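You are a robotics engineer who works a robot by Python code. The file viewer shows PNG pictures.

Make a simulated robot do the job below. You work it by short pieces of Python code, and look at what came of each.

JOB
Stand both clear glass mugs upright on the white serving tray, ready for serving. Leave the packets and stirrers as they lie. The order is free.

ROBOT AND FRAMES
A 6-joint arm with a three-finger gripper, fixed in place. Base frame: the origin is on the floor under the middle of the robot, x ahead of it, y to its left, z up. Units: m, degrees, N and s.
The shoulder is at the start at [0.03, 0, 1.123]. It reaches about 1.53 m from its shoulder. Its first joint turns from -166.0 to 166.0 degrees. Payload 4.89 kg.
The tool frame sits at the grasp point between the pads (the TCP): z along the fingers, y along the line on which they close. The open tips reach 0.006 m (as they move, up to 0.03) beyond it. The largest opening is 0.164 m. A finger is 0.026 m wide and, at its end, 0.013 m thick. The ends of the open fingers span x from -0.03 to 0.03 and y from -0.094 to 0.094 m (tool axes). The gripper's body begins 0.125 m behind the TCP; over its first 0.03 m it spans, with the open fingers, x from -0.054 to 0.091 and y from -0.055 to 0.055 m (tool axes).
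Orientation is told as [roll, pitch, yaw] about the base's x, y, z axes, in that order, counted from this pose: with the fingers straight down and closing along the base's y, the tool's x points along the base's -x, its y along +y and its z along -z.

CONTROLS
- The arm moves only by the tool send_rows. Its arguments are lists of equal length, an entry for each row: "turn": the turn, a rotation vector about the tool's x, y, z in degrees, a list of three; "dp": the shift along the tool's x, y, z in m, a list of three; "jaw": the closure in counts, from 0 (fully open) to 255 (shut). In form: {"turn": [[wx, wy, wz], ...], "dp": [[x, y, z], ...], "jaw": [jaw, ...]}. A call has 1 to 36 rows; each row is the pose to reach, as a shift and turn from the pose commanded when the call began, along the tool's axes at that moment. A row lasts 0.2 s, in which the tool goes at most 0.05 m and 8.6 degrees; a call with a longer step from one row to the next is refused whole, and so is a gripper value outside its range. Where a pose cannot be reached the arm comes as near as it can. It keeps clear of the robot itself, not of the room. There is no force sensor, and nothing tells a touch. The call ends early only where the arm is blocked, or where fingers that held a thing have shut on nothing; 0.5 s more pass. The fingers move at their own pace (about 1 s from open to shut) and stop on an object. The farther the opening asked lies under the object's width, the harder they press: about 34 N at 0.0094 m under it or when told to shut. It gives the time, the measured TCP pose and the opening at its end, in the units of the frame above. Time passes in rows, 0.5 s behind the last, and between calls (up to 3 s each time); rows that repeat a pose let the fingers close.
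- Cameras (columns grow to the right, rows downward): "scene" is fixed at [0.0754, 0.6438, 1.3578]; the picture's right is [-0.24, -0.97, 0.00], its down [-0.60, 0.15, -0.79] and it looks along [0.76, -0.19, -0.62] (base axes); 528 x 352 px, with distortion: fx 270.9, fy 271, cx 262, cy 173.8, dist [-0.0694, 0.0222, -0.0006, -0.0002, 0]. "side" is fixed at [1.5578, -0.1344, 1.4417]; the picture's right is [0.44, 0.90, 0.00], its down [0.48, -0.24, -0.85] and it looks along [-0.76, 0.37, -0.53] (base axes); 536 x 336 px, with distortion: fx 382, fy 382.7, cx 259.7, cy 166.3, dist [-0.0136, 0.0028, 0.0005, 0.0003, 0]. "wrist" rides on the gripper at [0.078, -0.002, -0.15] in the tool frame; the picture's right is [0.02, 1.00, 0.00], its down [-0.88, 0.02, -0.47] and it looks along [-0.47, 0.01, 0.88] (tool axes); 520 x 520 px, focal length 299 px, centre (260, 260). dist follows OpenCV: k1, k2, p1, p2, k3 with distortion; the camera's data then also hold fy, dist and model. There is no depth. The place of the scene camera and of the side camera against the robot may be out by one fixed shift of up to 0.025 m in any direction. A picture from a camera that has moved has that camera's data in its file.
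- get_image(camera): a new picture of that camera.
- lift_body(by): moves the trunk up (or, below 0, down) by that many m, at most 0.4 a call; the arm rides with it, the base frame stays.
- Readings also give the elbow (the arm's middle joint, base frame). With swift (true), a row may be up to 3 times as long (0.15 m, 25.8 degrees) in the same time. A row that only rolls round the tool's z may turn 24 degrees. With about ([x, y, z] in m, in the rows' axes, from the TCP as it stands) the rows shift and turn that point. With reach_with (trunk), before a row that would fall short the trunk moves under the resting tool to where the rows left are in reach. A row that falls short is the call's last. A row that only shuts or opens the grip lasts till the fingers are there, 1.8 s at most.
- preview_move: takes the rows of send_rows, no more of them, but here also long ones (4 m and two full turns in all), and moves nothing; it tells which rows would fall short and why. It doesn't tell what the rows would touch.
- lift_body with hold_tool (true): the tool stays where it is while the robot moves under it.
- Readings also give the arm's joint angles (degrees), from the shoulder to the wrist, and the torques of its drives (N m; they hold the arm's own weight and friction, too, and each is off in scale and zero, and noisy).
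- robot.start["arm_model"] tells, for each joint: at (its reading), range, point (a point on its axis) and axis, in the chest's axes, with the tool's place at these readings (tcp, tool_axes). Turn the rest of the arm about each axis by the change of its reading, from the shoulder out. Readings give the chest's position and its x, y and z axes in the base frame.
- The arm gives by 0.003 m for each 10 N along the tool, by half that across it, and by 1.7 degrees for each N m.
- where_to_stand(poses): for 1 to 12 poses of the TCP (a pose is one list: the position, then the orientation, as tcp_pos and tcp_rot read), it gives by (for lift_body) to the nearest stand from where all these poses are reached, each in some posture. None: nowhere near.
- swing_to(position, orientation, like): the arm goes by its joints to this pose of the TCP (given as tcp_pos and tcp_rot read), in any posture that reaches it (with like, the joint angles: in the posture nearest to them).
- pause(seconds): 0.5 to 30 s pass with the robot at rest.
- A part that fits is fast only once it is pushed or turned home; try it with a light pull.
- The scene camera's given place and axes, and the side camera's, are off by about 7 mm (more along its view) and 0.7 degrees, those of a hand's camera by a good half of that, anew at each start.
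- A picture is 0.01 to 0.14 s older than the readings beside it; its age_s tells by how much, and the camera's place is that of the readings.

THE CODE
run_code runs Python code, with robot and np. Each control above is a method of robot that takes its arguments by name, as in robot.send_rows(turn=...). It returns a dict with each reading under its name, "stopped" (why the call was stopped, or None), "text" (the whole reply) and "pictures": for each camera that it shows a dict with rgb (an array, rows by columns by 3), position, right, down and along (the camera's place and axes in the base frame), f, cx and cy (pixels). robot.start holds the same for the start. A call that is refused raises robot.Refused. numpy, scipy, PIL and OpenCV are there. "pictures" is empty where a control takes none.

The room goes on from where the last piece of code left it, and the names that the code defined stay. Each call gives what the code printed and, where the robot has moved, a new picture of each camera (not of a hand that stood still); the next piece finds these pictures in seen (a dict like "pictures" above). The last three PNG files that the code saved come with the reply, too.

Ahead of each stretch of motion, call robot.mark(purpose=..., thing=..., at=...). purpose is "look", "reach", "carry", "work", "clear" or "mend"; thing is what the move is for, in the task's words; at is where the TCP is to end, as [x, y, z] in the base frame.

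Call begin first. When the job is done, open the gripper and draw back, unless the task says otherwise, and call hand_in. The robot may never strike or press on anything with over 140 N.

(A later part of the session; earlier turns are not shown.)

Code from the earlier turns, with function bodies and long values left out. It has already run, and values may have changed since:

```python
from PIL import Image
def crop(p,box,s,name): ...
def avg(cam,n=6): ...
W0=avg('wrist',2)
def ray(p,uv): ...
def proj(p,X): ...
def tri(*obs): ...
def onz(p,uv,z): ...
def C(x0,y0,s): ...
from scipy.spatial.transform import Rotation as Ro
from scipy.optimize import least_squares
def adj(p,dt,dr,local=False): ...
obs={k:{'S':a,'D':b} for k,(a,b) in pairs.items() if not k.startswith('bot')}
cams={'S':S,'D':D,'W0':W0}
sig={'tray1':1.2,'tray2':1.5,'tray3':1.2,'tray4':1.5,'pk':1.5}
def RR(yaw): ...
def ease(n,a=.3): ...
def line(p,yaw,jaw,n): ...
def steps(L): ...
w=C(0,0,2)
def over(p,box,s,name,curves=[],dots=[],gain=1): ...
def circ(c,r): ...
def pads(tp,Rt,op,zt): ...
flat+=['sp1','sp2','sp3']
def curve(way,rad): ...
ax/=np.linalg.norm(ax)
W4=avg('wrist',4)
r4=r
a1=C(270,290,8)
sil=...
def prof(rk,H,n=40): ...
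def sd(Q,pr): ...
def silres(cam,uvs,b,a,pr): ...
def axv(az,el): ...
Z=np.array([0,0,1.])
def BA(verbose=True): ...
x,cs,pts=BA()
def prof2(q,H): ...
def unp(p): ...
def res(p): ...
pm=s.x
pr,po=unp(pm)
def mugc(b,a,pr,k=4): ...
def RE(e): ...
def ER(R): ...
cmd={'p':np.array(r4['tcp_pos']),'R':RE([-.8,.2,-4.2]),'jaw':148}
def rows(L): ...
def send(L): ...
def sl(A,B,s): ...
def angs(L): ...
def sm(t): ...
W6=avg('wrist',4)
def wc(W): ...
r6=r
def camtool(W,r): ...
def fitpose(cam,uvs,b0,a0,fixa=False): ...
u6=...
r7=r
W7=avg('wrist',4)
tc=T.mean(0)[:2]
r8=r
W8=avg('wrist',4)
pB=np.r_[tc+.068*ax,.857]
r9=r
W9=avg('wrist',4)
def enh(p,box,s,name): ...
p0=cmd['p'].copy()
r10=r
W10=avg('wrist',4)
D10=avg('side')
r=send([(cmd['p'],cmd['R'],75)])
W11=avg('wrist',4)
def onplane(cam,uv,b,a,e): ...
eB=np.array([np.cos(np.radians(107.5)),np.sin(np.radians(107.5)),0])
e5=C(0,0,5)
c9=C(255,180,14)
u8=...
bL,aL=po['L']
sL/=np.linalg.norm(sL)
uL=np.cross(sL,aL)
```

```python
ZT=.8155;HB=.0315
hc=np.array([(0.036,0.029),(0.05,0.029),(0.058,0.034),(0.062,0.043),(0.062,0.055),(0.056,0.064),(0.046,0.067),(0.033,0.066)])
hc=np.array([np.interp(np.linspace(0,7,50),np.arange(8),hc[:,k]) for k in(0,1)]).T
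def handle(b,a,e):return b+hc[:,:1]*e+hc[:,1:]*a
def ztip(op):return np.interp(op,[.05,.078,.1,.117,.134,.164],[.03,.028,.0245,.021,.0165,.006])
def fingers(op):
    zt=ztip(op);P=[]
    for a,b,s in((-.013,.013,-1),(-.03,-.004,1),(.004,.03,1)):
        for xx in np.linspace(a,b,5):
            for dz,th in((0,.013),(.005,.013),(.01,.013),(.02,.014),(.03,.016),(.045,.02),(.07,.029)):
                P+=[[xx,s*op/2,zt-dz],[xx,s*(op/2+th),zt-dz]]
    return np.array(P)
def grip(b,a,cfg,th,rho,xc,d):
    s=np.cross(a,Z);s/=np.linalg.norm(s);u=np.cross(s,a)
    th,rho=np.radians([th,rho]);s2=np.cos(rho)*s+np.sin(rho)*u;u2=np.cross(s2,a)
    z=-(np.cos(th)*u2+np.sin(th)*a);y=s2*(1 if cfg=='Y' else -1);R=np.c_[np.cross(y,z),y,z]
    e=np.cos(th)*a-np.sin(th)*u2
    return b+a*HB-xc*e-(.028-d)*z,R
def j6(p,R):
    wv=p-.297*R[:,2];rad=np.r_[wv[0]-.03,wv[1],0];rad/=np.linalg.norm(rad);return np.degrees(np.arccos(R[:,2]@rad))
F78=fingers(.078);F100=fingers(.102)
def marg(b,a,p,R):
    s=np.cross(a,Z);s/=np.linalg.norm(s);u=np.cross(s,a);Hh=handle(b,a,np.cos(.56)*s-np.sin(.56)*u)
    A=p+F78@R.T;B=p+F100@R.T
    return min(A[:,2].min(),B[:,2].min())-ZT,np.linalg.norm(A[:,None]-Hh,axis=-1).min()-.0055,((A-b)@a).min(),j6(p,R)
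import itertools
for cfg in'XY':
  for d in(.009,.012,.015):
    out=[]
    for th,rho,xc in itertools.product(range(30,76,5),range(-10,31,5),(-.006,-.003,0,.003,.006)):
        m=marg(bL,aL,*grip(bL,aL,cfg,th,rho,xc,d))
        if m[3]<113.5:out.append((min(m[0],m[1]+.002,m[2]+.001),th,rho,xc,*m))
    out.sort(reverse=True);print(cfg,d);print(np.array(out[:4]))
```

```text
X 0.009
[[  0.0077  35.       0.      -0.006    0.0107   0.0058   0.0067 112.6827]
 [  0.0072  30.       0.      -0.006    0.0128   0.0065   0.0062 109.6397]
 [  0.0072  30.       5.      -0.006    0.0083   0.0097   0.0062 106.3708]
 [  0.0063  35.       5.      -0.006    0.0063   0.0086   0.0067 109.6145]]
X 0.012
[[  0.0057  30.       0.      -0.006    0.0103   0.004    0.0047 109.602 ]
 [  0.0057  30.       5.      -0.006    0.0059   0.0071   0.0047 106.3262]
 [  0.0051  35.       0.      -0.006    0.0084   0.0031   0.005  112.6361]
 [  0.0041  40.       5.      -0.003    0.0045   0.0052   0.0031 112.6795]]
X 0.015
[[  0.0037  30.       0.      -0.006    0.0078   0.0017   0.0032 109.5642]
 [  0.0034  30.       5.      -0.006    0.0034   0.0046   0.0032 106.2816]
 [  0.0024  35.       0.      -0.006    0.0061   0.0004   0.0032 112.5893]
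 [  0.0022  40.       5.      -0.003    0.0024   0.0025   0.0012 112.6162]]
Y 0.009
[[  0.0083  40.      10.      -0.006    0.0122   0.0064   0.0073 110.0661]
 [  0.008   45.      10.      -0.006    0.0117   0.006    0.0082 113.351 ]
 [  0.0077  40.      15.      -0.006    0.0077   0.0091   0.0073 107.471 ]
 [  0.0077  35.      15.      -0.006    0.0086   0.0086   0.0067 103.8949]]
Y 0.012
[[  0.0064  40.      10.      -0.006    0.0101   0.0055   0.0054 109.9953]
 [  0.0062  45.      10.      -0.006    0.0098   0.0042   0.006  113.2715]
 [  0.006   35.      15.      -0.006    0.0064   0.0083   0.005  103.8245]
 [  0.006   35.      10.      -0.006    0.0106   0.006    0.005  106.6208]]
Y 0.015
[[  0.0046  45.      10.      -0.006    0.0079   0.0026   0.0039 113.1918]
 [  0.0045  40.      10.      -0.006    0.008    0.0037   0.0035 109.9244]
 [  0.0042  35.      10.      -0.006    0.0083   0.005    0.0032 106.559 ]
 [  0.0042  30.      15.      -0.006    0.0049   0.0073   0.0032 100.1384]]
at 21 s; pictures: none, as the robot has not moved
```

```python
G=('Y',45,12,-.004,.013)
gp,gR=grip(bL,aL,*G);print(gp,ER(gR),marg(bL,aL,gp,gR))
def upright(a):
    k=np.cross(a,Z);return Ro.from_rotvec(k/np.linalg.norm(k)*np.arccos(a@Z)).as_matrix()
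U=upright(aL);base=np.r_[tc-.075*ax,.819]
pR=U@gR;pp=base+U@(gp-bL);print(pp,ER(pR))
back=Z-gR[:,2];back/=np.linalg.norm(back)
pre=gp+back*.065;print(pre)
f=curve([cmd['p'],np.r_[cmd['p'][:2],.985],gp+back*.13,pre],[(.05,.08),(.1,.05)])
L=[]
for i,s in enumerate(ease(20,.3)):
    L.append((f(s),sl(cmd['R'],gR,sm((i+1-5)/14)),75+13*sm((i-8)/8)))
print(steps(L),angs(L))
for l in L:print(l[0],ER(l[1]).round(0),round(l[2]),(l[0]+fingers(.115)@l[1].T)[:,2].min().round(3),j6(l[0],l[1]).round(1))
print(robot.preview_move(**rows(L+[(gp,gR,90),(gp+Z*.06,gR,90),(pp+Z*.05,pR,90),(pp,pR,90),(pp-pR[:,2]*.12,pR,90)]))['text'])
```

```text
[0.9293 0.2654 0.8626] [  18.1917  -48.4206 -114.0517] (np.float64(0.00897199803859372), np.float64(0.0058435684938880975), np.float64(0.0039228355337246265), np.float64(112.23236665956034))
[0.9705 0.5109 0.8639] [   0.       45.     -113.2532]
[0.9295 0.2933 0.9213]
[0.0041 0.0121 0.0192 0.025  0.0291 0.0304 0.0313 0.0315 0.0316 0.0316
 0.0316 0.0316 0.0316 0.0316 0.0312 0.029  0.0248 0.019  0.012  0.0041] [0.     0.     0.     0.     0.     1.0308 2.8862 4.4324 5.6693 6.5971
 7.2155 7.5248 7.5248 7.2155 6.5971 5.6693 4.4324 2.8862 1.0308 0.    ]
[0.9401 0.657  0.8591] [  0.   0. -55.] 75 0.838 90.0
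[0.9401 0.657  0.8712] [  0.   0. -55.] 75 0.85 90.0
[0.9401 0.657  0.8904] [  0.   0. -55.] 75 0.869 90.0
[0.9401 0.657  0.9154] [  0.   0. -55.] 75 0.894 90.0
[0.9401 0.6562 0.9445] [  0.   0. -55.] 75 0.923 90.0
[0.9396 0.64   0.9702] [ -0.  -1. -56.] 75 0.948 90.1
[0.9387 0.6108 0.9814] [ -0.  -3. -58.] 75 0.958 90.6
[0.9377 0.5794 0.9838] [ -1.  -6. -61.] 75 0.958 91.3
[0.9367 0.5479 0.9834] [ -1. -10. -64.] 75 0.956 92.4
[0.9357 0.5163 0.9829] [ -1. -15. -69.] 76 0.953 94.1
[0.9348 0.4848 0.9824] [ -0. -21. -74.] 77 0.952 96.3
[0.9338 0.4532 0.982 ] [  1. -26. -79.] 79 0.951 98.9
[0.9328 0.4217 0.9815] [  3. -31. -85.] 82 0.95 101.8
[0.9318 0.3902 0.9798] [  6. -36. -92.] 84 0.949 104.7
[0.9309 0.3594 0.9748] [  9. -41. -98.] 86 0.942 107.4
[0.9302 0.332  0.9652] [  12.  -44. -104.] 87 0.931 109.7
[0.9297 0.3115 0.9512] [  15.  -46. -109.] 88 0.915 111.6
[0.9295 0.3003 0.9358] [  17.  -48. -113.] 88 0.898 112.9
[0.9295 0.2951 0.925 ] [  18.  -48. -114.] 88 0.887 113.3
[0.9295 0.2933 0.9213] [  18.  -48. -114.] 88 0.884 113.2
every row is in reach
at 21 s; pictures: scene, wrist, side
```

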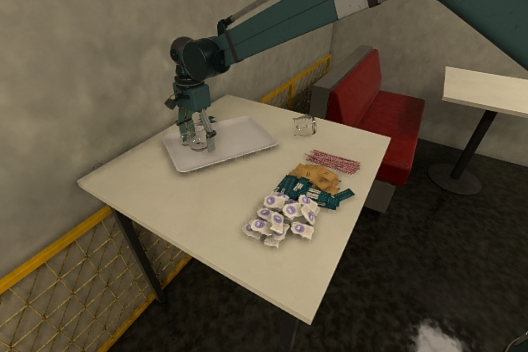

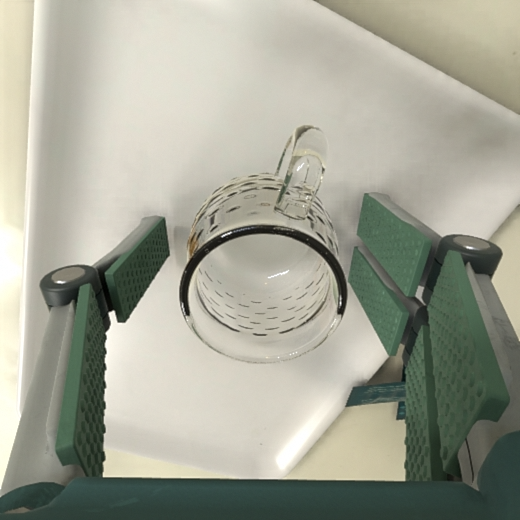

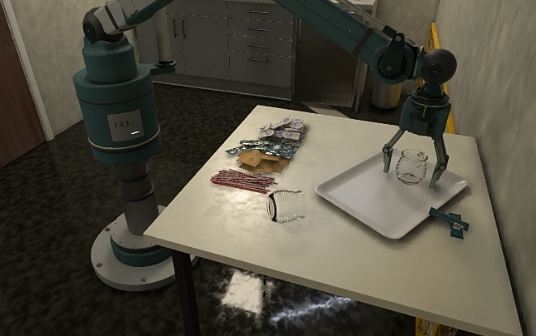

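```python
robot.mark(purpose='mend',thing='clear glass mug that fell on its side',at=gp.tolist())
r=send(L)
r12=r;W12=avg('wrist',4);D12=avg('side');S12=avg('scene')
print(cmd['p'],ER(cmd['R']))
cv=mugc(bL,aL,pr,15)+[handle(bL,aL,np.cos(.56)*sL-np.sin(.56)*uL)]
over(wc(W12),(0,0,520,520),2,'a.png',cv)
over(dict(cs['D'],rgb=D12['rgb']),(250,130,370,245),9,'b.png',cv+pads(np.array(r['tcp_pos']),RE(r['tcp_rot']),r['opening'],ztip(r['opening'])))
crop(W12,(160,60,360,260),5,'c.png')
```

```text
t: 24.9
tcp_pos: [0.9285, 0.2954, 0.9229]
tcp_rot: [18.1, -48.6, -113.8]
opening: 0.1079
joint angles: [-30.3, 58.1, 0.0, 126.7, -46.7, 113.2, 125.8]
joint torques: [-0.75, -67.0, -0.59, -23.76, -2.23, 0.52, -0.23]
elbow: [0.4641, 0.2552, 1.4365]
joints allow a turn about the tool's z of: [40.0, -290.0]
trunk travel left (down, up): [-0.17, 0.22]
chest position: [-0.0003, -0.0, 1.1227]
chest axes: [[1.0, 0.0, 0.0], [0.0, 1.0, 0.0], [0.0, 0.0, 1.0]]
[0.9295 0.2933 0.9213] [  18.1917  -48.4206 -114.0517]
at 25 s; pictures: scene, wrist, side, a.png, b.png, c.png
```

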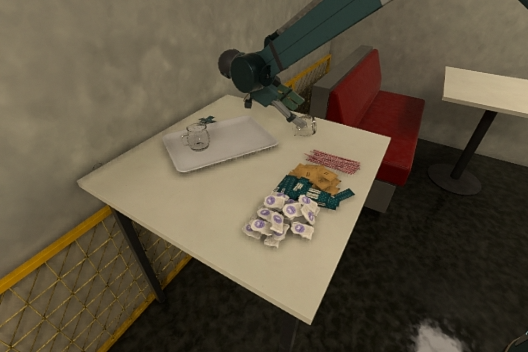

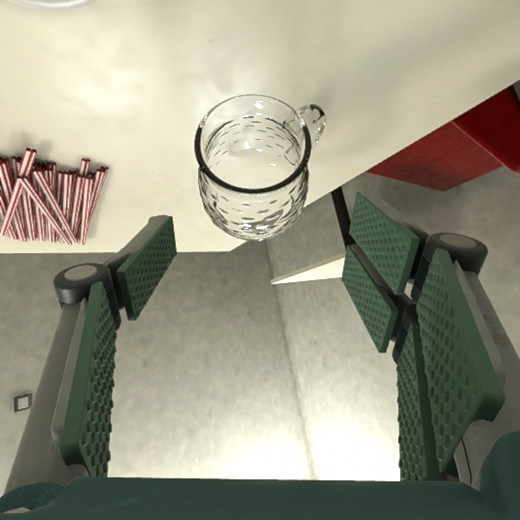

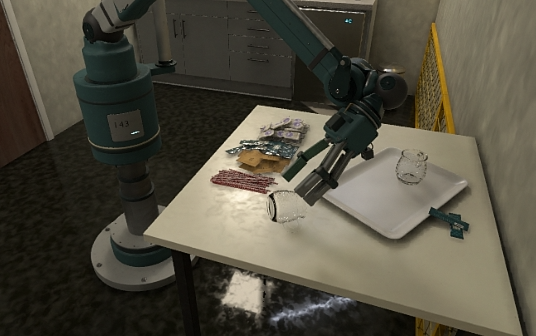

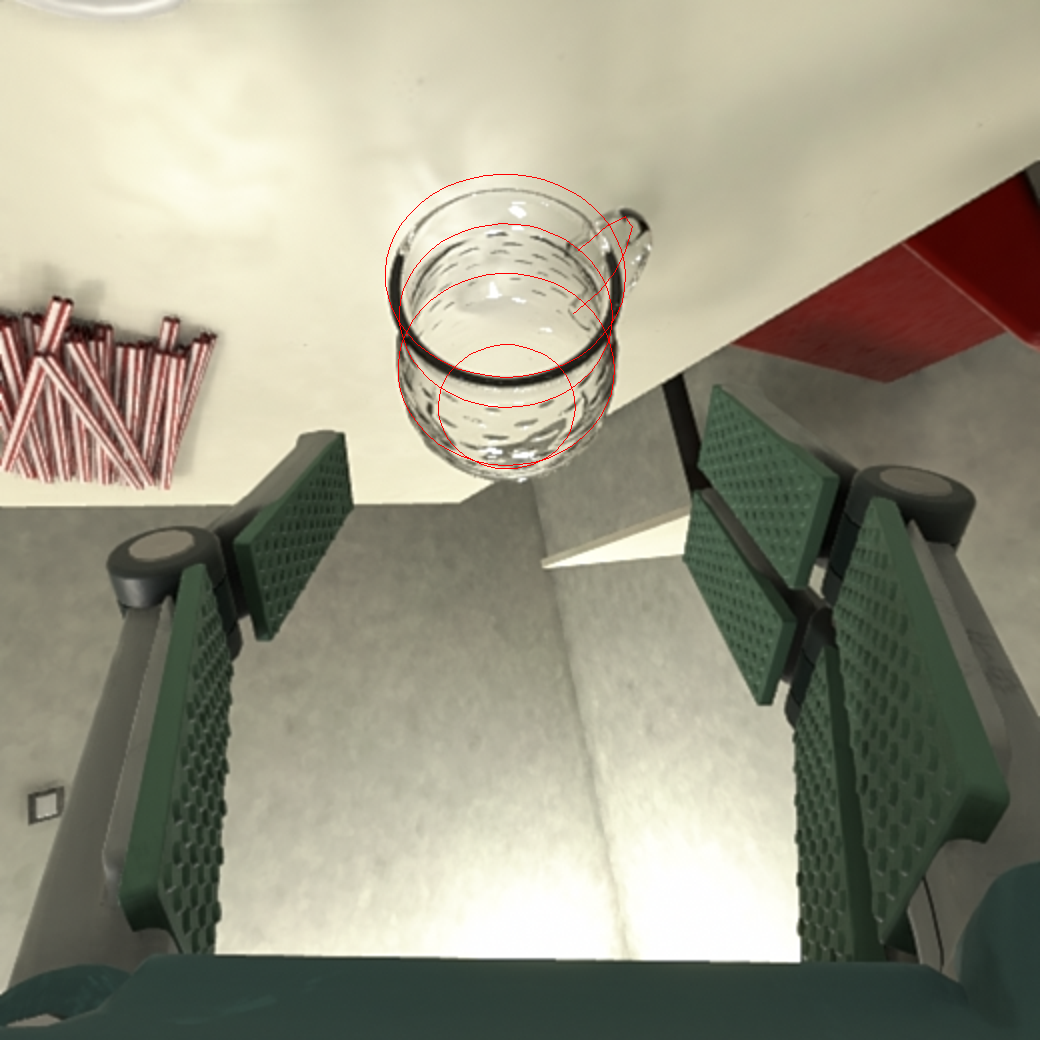

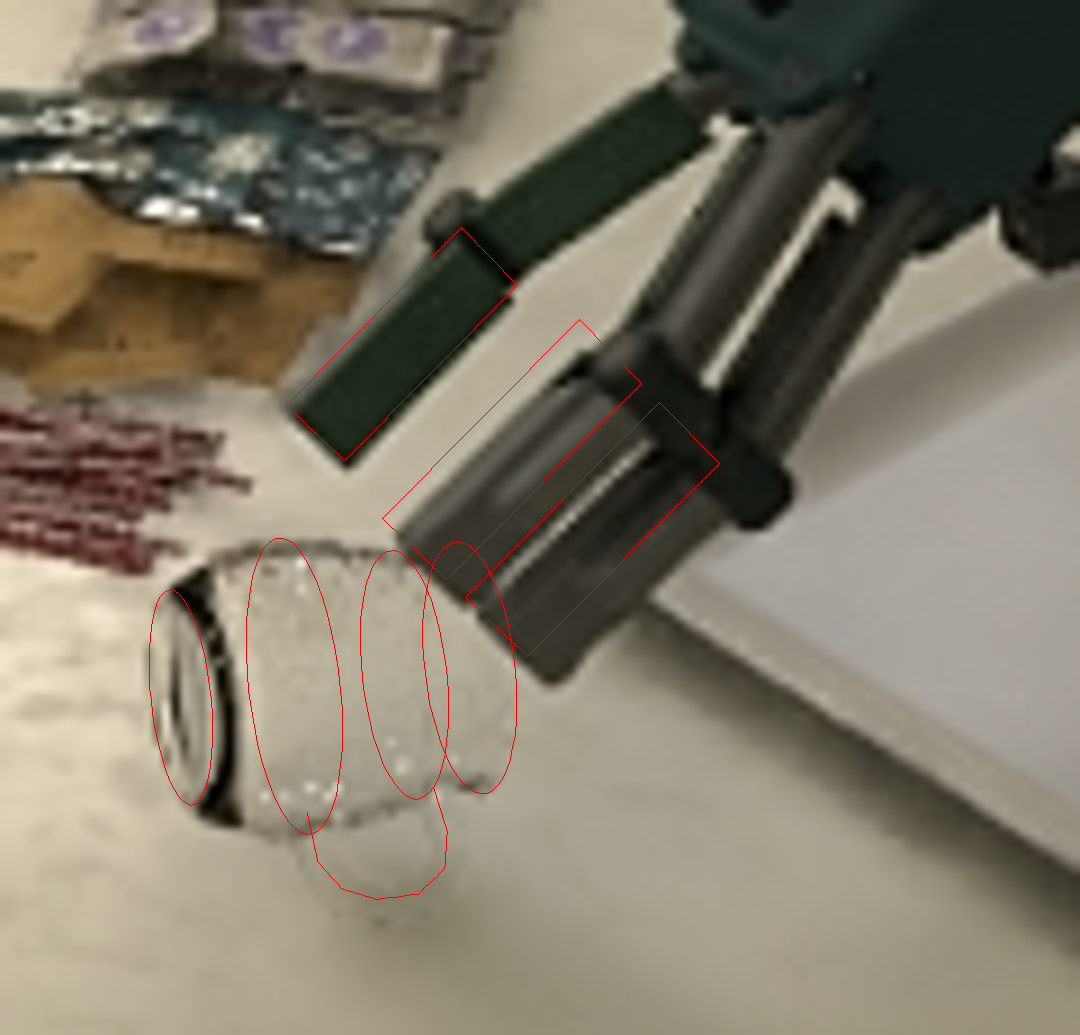

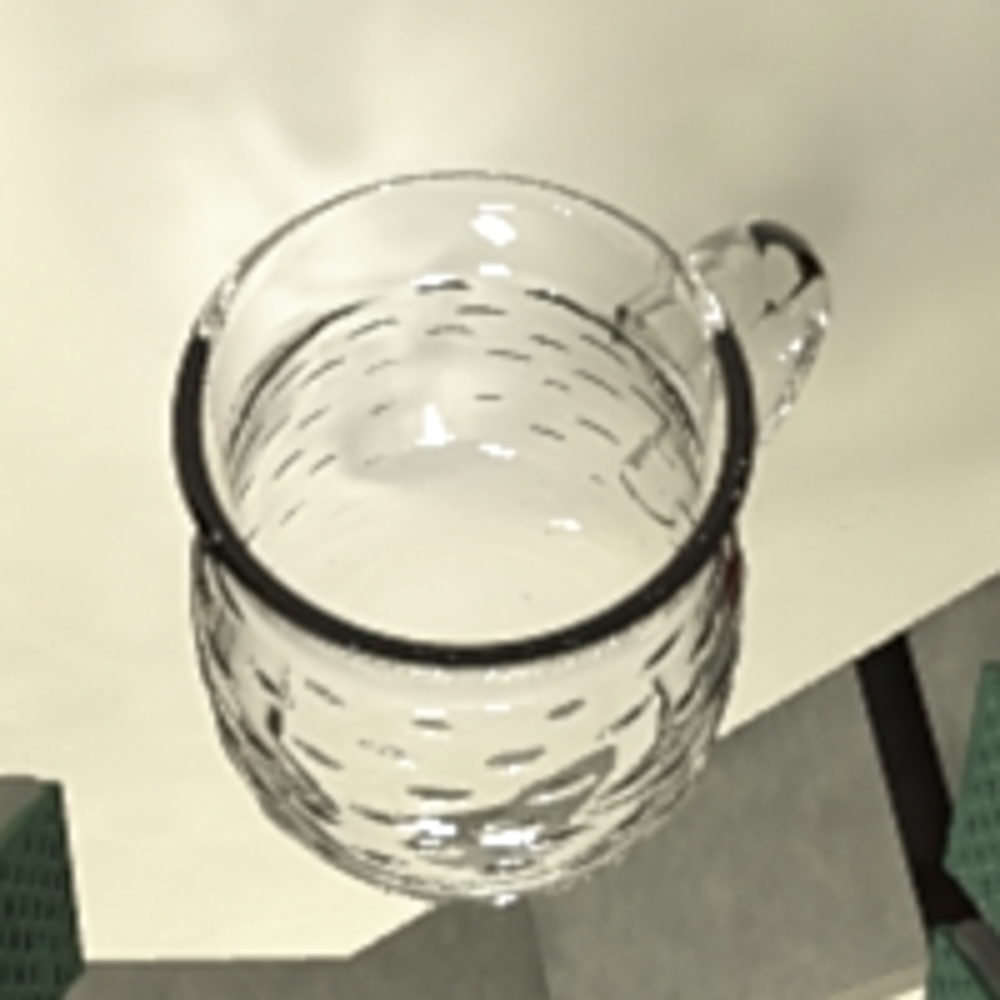

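```python
import time
g12=C(160,60,5)
u12=[g12(*q) for q in[(460,170),(330,200),(235,270),(185,350),(170,430),(182,500),(190,580),(205,680),(255,790),(350,873),(470,900),(600,865),(690,785),(738,660),(747,560),(757,430),(735,335),(660,235),(570,186)]]
cams.update(W6=W6,W8=W8,W12=W12)
obs['c_nearRobotMug']['W12']=w(460,502);obs['stir']['W12']=w(62,301);obs['stir2']['W12']=w(171,320)
sil2=sil+[('W6','B',u6),('W8','L',u8),('W12','L',u12)]
# pad corners in wrist pictures: (opening, index, base?, u, v)
padobs=[(.1336,0,0,294,439),(.1336,1,0,306,518),(.1336,2,0,766,393),(.1336,3,0,748,474),(.1336,4,0,743,502),(.1336,5,0,727,569),
(.1172,0,0,327,434),(.1172,1,0,337,508),(.1172,2,0,731,388),(.1172,3,0,716,467),(.1172,4,0,713,494),(.1172,5,0,699,560),
(.0694,0,0,411,430),(.0694,1,0,415,503),(.0694,2,0,643,380),(.0694,3,0,634,458),(.0694,4,0,631,484),(.0694,5,0,623,549),
(.1079,0,0,345,433),(.1079,1,0,353,506),(.1079,2,0,712,386),(.1079,3,0,697,465),(.1079,4,0,694,492),(.1079,5,0,682,557),
(.1079,0,1,250,538),(.1079,1,1,270,640),(.1079,2,1,822,479),(.1079,3,1,793,588),(.1079,4,1,783,618),(.1079,5,1,759,703),
(.0694,0,1,351,533),(.0694,1,1,362,627),(.0694,2,1,714,468),(.0694,3,1,697,572),(.0694,4,1,690,603),(.0694,5,1,674,688)]
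d12=C(250,130,9)
Wr={'W0':robot.start,'W5':r4,'W6':r6,'W8':r8,'W12':r12}
allr=[(W0,robot.start),(W4,r4),(W6,r6),(W7,r7),(W8,r8),(W9,r9),(W10,r10),(W12,r12)]
a_=np.mean([camtool(*q)[0] for q in allr],0);b_=np.mean([camtool(*q)[1] for q in allr],0);print(a_,np.std([camtool(*q)[0] for q in allr],0))
WT0=dict(W6,position=a_,right=b_[:,0],down=b_[:,1],along=b_[:,2])
def toolof(cam,wt):
    M=np.array([cam['right'],cam['down'],cam['along']]).T;N=np.array([wt['right'],wt['down'],wt['along']]).T
    R=M@N.T;return cam['position']-R@wt['position'],R
ks=list(obs);ws=[n for n in cams if n[0]=='W'];N=22+6*len(ws);M=N+3*len(ks)
def mk(x):
    o={}
    for n,c in cams.items():
        if n[0]=='S':o[n]=adj(c,x[0:3]+x[18:21],x[3:6])
        elif n[0]=='D':o[n]=adj(c,x[6:9]+x[18:21],x[9:12])
        else:
            e=x[22+6*ws.index(n):28+6*ws.index(n)];o[n]=adj(c,x[12:15]+e[:3],x[15:18]+e[3:],True)
    return o
def padpt(q,op,i,bs):
    hw,mid,dy,dz,Lp=q
    xx=[hw,-hw,mid+hw,mid-hw,-mid+hw,-mid-hw][i]
    return np.array([xx,(op/2+dy)*(-1 if i<2 else 1),ztip(op)+dz-Lp*bs])
q0=np.array([.013,.017,0,0,.068]);cache={}
def RES(x):
    cs=mk(x);r=[x[0:3]/.007,x[3:6]/.01,x[6:9]/.007,x[9:12]/.01,x[12:15]/.003,x[15:18]/.006,x[18:21]/.012,x[22:N]/np.tile([.001]*3+[.003]*3,len(ws))]
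    for n in cams:
        I=[i for i,k in enumerate(ks) if n in obs[k]]
        if I:r.append(((proj(cs[n],x[N:M].reshape(-1,3)[I])-np.array([obs[ks[i]][n] for i in I]))/np.array([[sig.get(ks[i],.6)] for i in I])).ravel())
    r.append([(x[N+3*ks.index(k)+2]-x[21])/.0005 for k in flat])
    p=x[M:M+17];pr,po=unp(p);r+=[(p[:6]-pm[:6])/.004,[(p[7]-x[21])/.0005]]
    for j,(c,k,u) in enumerate(sil2):
        key=(j,np.r_[cs[c]['position'],cs[c]['right'],cs[c]['along'],po[k][0],po[k][1],p[:7]].tobytes())
        if key not in cache:cache[key]=silres(cs[c],u,*po[k],pr)/(.0006 if c[0]=='W' else .0015)
        r.append(cache[key])
    b,a=po['L'];r.append([((b[2]+pr[:,1]*a[2]-pr[:,0]*np.hypot(a[0],a[1])).min()-x[21])/.0005])
    q=x[M+17:];wt=adj(WT0,x[12:15],x[15:18],True);r.append((q-q0)/np.array([.0005,.0005,.0015,.002,.005]))
    r.append(((proj(wt,[padpt(q,*o[:3]) for o in padobs])-np.array([w(*o[3:]) for o in padobs]))/1.5).ravel())
    tp,R=toolof(cs['W12'],wt)
    r.append(((proj(cs['D'],[tp+R@padpt(q,.1079,0,0),tp+R@padpt(q,.1079,1,0)])-np.array([d12(347,468),d12(288,408)]))/.6).ravel())
    return np.concatenate(r)
X0=np.r_[x[:22],np.zeros(N-22),np.concatenate([pts[k] for k in ks]),pm,q0]
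t0=time.time();s=least_squares(RES,X0,x_scale=.01,max_nfev=8);X=s.x;print(time.time()-t0,s.cost,len(s.fun),len(X))
print(X[:21].reshape(-1,3),X[21]);print(X[22:N].reshape(-1,6));print(X[M:M+17],np.degrees(X[M+15:M+17]),X[M+17:])
cs2=mk(X);WT=adj(WT0,X[12:15],X[15:18],True)
for n in ws:
    tp,R=toolof(cs2[n],WT);print(n,tp,ER(R))
```

```text
[ 0.0787 -0.0012 -0.1489] [0.0008 0.0006 0.0007]
9.365803480148315 95.28456644126022 441 137
[[-0.0056  0.0017 -0.0014]
 [-0.0074  0.0162  0.0078]
 [ 0.0059  0.0013  0.0033]
 [-0.0136 -0.0008 -0.0032]
 [-0.0022  0.0035 -0.0003]
 [ 0.0069  0.0034  0.0025]
 [ 0.0009  0.0088  0.0053]] 0.8167098781240476
[[ 0.0009  0.0024 -0.0005 -0.0089  0.004   0.0033]
 [-0.0003 -0.0005 -0.0006  0.0035 -0.0012 -0.0019]
 [-0.0009 -0.002   0.0003  0.0012 -0.0008  0.0002]
 [ 0.0002 -0.0005 -0.0011  0.0016 -0.0012  0.002 ]
 [ 0.0011  0.0002  0.0014 -0.0005  0.002   0.0002]
 [ 0.0002 -0.0001 -0.0002  0.0005  0.0003  0.0002]
 [ 0.0001 -0.0004  0.0004 -0.0006 -0.0021  0.    ]]
[ 0.0305  0.0405  0.0292  0.0331  0.0727  0.0348  0.0833  0.8172  0.8932
  0.1632  1.0563  0.2138  0.9212  0.2202  0.8595  1.3905 -0.0642] [79.6683 -3.6774] [0.0127 0.017  0.0024 0.0016 0.0691]
W0 [ 0.6896 -0.2414  1.0219] [ 0.3236 -0.5892 -0.0296]
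W1 [0.882  0.1559 0.97  ] [-0.3386  0.2761 -2.7722]
W2 [0.8965 0.1637 0.8548] [-0.3875  0.1697 -4.2848]
W5 [0.9099 0.3307 0.9419] [-0.5548  0.1457 -4.235 ]
W6 [1.0613 0.2153 0.8508] [  0.075    0.0194 -54.9859]
W8 [1.0561 0.2132 0.8736] [ -0.174   -0.2343 -55.0675]
W12 [0.9273 0.2964 0.9215] [  18.2541  -48.4831 -114.1543]
at 25 s; pictures: none, as the robot has not moved
```

```python
x_old=x;x=X.copy();cs=cs2;pm=X[M:M+17].copy();pr,po=unp(pm);bL,aL=po['L'];ZT=.8168;HB=.031;qp=X[M+17:].copy()
G=('Y',45,12,-.004,.013)
gp,gR=grip(bL,aL,*G);print(gp,ER(gR),marg(bL,aL,gp,gR))
off=np.array([-.0018,.0027,.0004])
tgt=gp-off;p0=cmd['p'].copy()
L=[(p0+(tgt-p0)*s,sl(cmd['R'],gR,s),88+6*s) for s in ease(6,.4)]
robot.mark(purpose='mend',thing='clear glass mug that fell on its side',at=gp.tolist())
r=send(L)
r13=r;W13=avg('wrist',4);D13=avg('side');S13=avg('scene')
bt,at=gR.T@(bL-gp),gR.T@aL;print(bt,at,bt+at*HB)
over(dict(WT,rgb=W13['rgb']),(130,60,390,320),4,'a.png',mugc(bt,at,pr,15))
over(dict(cs['D'],rgb=D13['rgb']),(250,150,350,245),10,'b.png',mugc(bL,aL,pr,15)+pads(gp,gR,r['opening'],ztip(r['opening'])))
crop(S13,(255,85,335,150),12,'c.png')
```

```text
[0.9276 0.2646 0.8642] [  17.8351  -47.3566 -112.8657] (np.float64(0.009004685246078226), np.float64(0.005858075329877992), np.float64(0.0034228355337246126), np.float64(111.04951147610863))
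t: 26.5
tcp_pos: [0.9286, 0.2631, 0.864]
tcp_rot: [18.2, -47.8, -113.3]
opening: 0.1048
joint angles: [-28.7, 60.0, 0.0, 131.8, -46.7, 111.3, 124.7]
joint torques: [-0.1, -67.07, -0.94, -21.89, -2.09, 0.55, -0.28]
elbow: [0.4773, 0.2456, 1.4196]
joints allow a turn about the tool's z of: [40.0, -290.0]
trunk travel left (down, up): [-0.17, 0.22]
chest position: [-0.0004, -0.0, 1.1227]
chest axes: [[1.0, 0.0, 0.0001], [0.0, 1.0, 0.0], [-0.0001, 0.0, 1.0]]
[-0.0259 -0.      0.0369] [ 0.7071  0.     -0.7071] [-0.004 -0.     0.015]
at 26 s; pictures: scene, wrist, side, a.png, b.png, c.png
```

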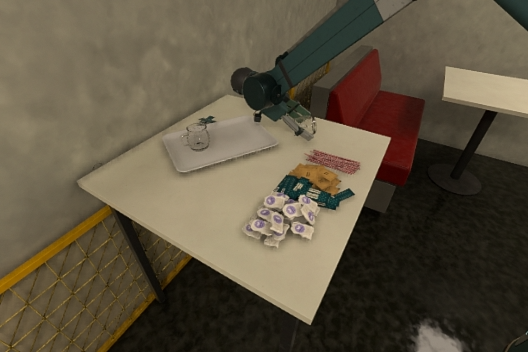

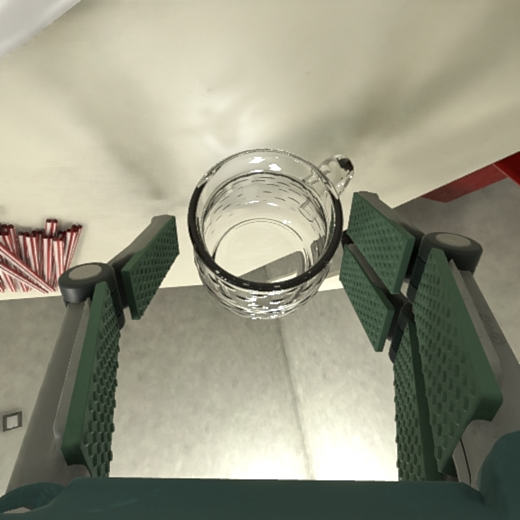

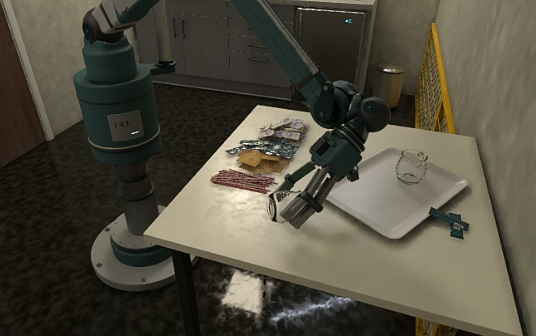

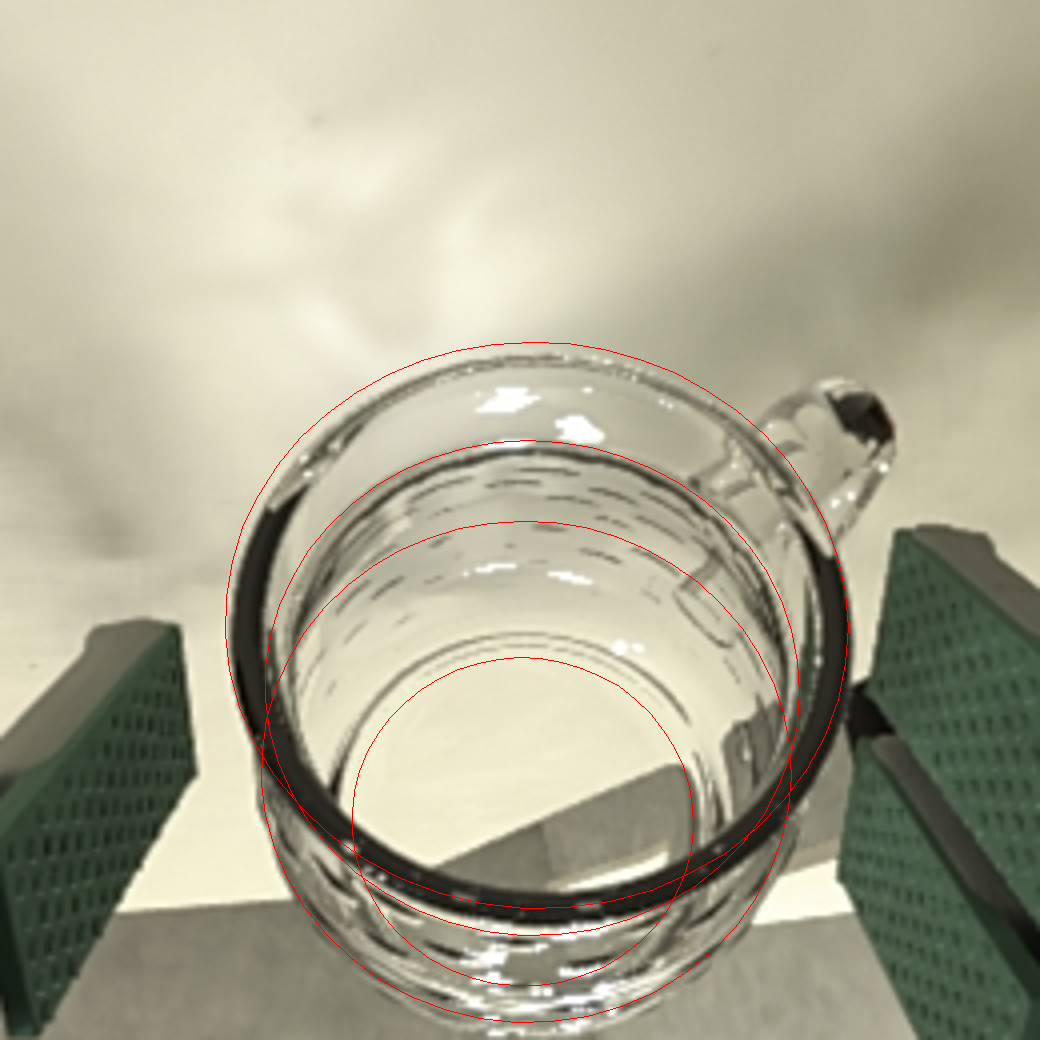

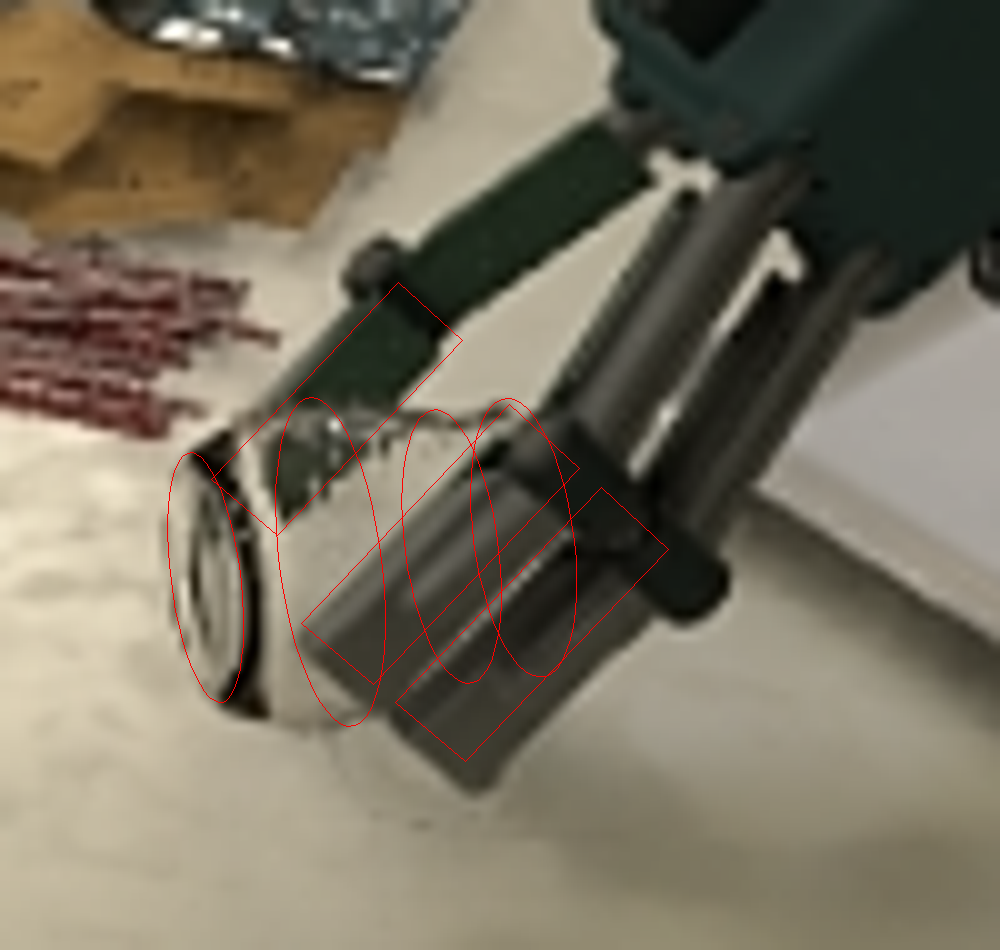

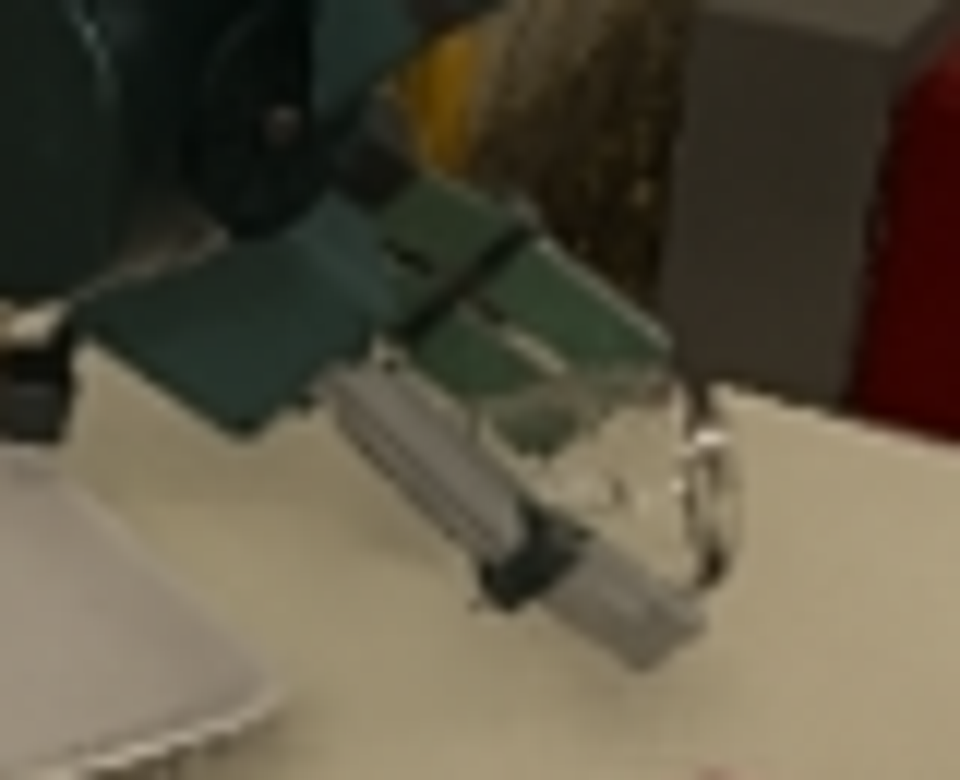

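```python
g13=C(130,60,4)
u13=[g13(*q) for q in[(540,350),(420,372),(320,438),(255,530),(230,630),(245,720),(257,800),(290,895),(360,980),(440,1025),(530,1037),(620,1022),(710,970),(770,895),(797,820),(840,720),(851,630),(828,535),(760,430),(660,373)]]
b13,a13,e=fitpose(WT,u13,bt,at);print(b13,a13,b13+a13*HB,e)
b13,a13,e=fitpose(WT,u13,bt,at,True);print(b13,a13,b13+a13*HB,e,((F78-b13)@a13).min())
print(fitpose(WT,u6,np.array([0,0,.04]),-Z,True))
print(fitpose(WT,sil[6][2],np.array([0,0,.04]),-Z,True))
print(toolof(wc(W13),WT)[0])
```

```text
[-0.0268  0.0002  0.0348] [ 0.713   0.0055 -0.7011] [-0.0047  0.0003  0.013 ] 0.0001354724489229861
[-0.0264  0.0004  0.0347] [ 0.7071  0.     -0.7071] [-0.0045  0.0004  0.0128] 0.0002004430643547741 0.0021964964811853937
(array([ 0.0019, -0.0049,  0.0331]), array([ 0.,  0., -1.]), np.float64(0.00032020863525339995))
(array([ 0.0031, -0.0008,  0.0374]), array([-0., -0., -1.]), np.float64(0.00023968951590030917))
[0.9275 0.2631 0.8646]
at 26 s; pictures: none, as the robot has not moved
```

```python
r=send([(cmd['p'],cmd['R'],255)])
r14=r;W14=avg('wrist',4);D14=avg('side')
over(dict(WT,rgb=W14['rgb']),(130,80,390,340),4,'a.png',mugc(b13,a13,pr,15))
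crop(D14,(250,150,350,245),10,'b.png')
```

```text
t: 27.7
tcp_pos: [0.9287, 0.2633, 0.8639]
tcp_rot: [18.1, -47.6, -113.2]
opening: 0.079
joint angles: [-28.7, 59.9, 0.0, 131.8, -46.5, 111.1, 124.8]
joint torques: [-0.16, -67.48, -1.11, -21.49, -2.07, 0.45, -0.01]
elbow: [0.4796, 0.2456, 1.4198]
joints allow a turn about the tool's z of: [40.0, -290.0]
trunk travel left (down, up): [-0.17, 0.22]
chest position: [-0.0003, -0.0, 1.1227]
chest axes: [[1.0, 0.0, 0.0], [0.0, 1.0, 0.0], [0.0, 0.0, 1.0]]
at 28 s; pictures: scene, wrist, side, a.png, b.png
```

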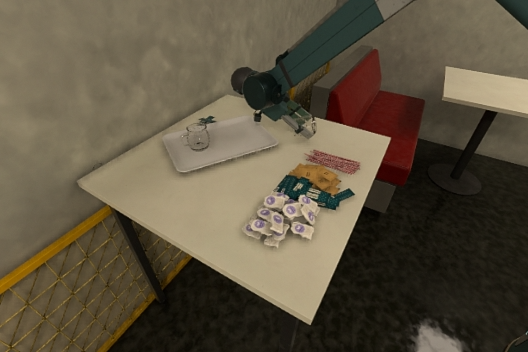

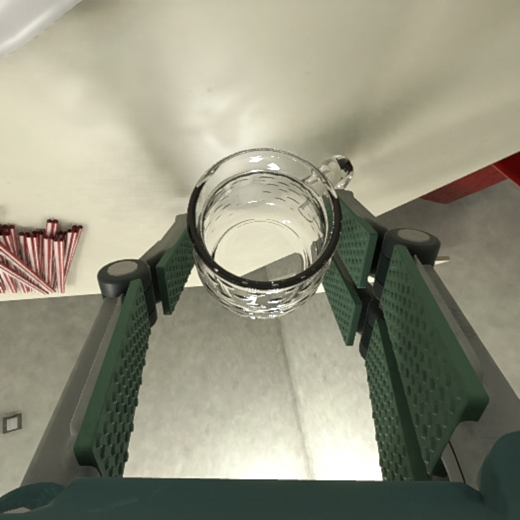

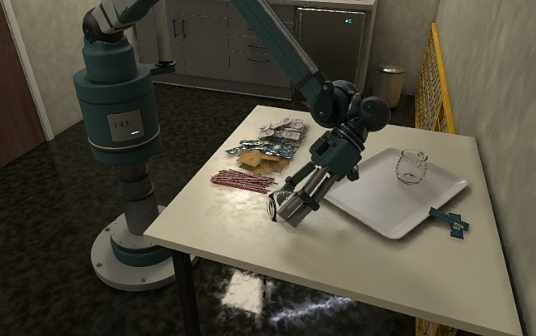

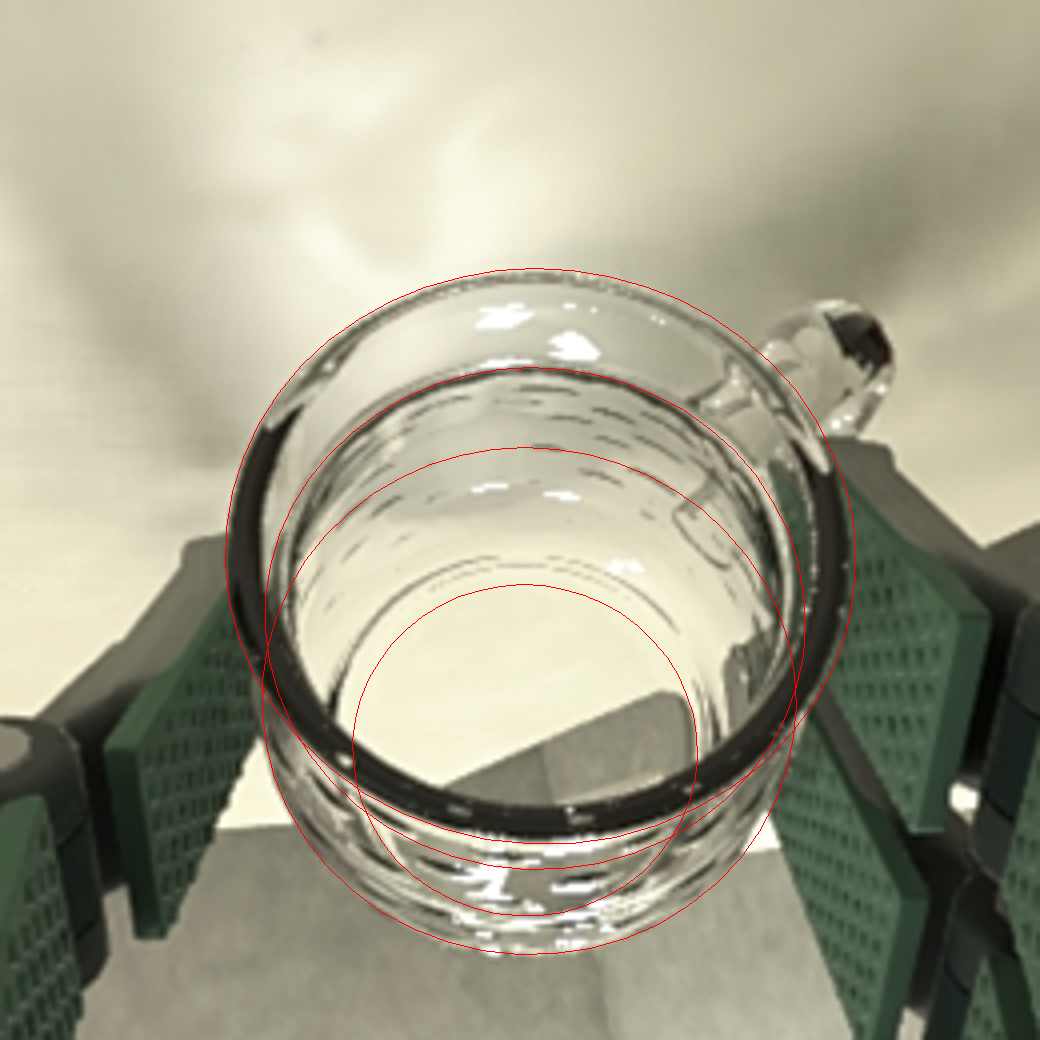

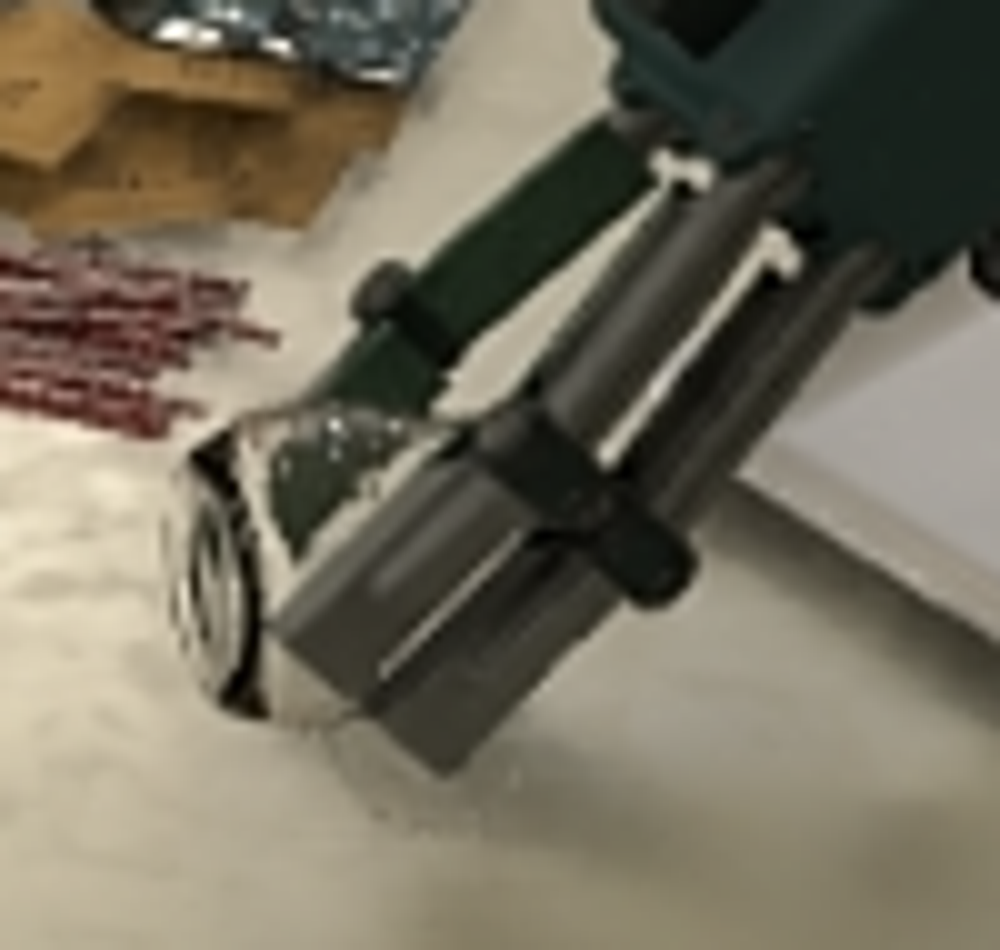

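```python
base=np.r_[tc-.072*ax,.8205]
U=upright(cmd['R']@a13);pR=U@cmd['R'];pp=base-pR@b13;print(pp,ER(pR))
robot.mark(purpose='mend',thing='fallen clear glass mug, to stand upright on the tray',at=pp.tolist())
p0=cmd['p'].copy()
r=send([(p0+Z*.02*s,cmd['R'],255) for s in ease(3,.5)])
r15=r;W15=avg('wrist',4);D15=avg('side')
over(dict(WT,rgb=W15['rgb']),(130,80,390,340),4,'a.png',mugc(b13,a13,pr,15))
crop(D15,(250,150,350,245),10,'b.png')
```

```text
[0.9703 0.5156 0.8637] [   0.0022   45.0013 -112.332 ]
t: 28.7
tcp_pos: [0.9279, 0.2611, 0.8842]
tcp_rot: [18.1, -47.3, -113.3]
opening: 0.079
joint angles: [-28.6, 58.4, 0.0, 130.7, -46.3, 111.0, 124.8]
joint torques: [-0.41, -67.11, -0.59, -21.8, -2.7, 0.66, -0.24]
elbow: [0.4739, 0.241, 1.4349]
joints allow a turn about the tool's z of: [40.0, -290.0]
trunk travel left (down, up): [-0.17, 0.22]
chest position: [-0.0002, -0.0, 1.1227]
chest axes: [[1.0, 0.0, -0.0001], [0.0, 1.0, 0.0], [0.0001, 0.0, 1.0]]
at 29 s; pictures: scene, wrist, side, a.png, b.png
```

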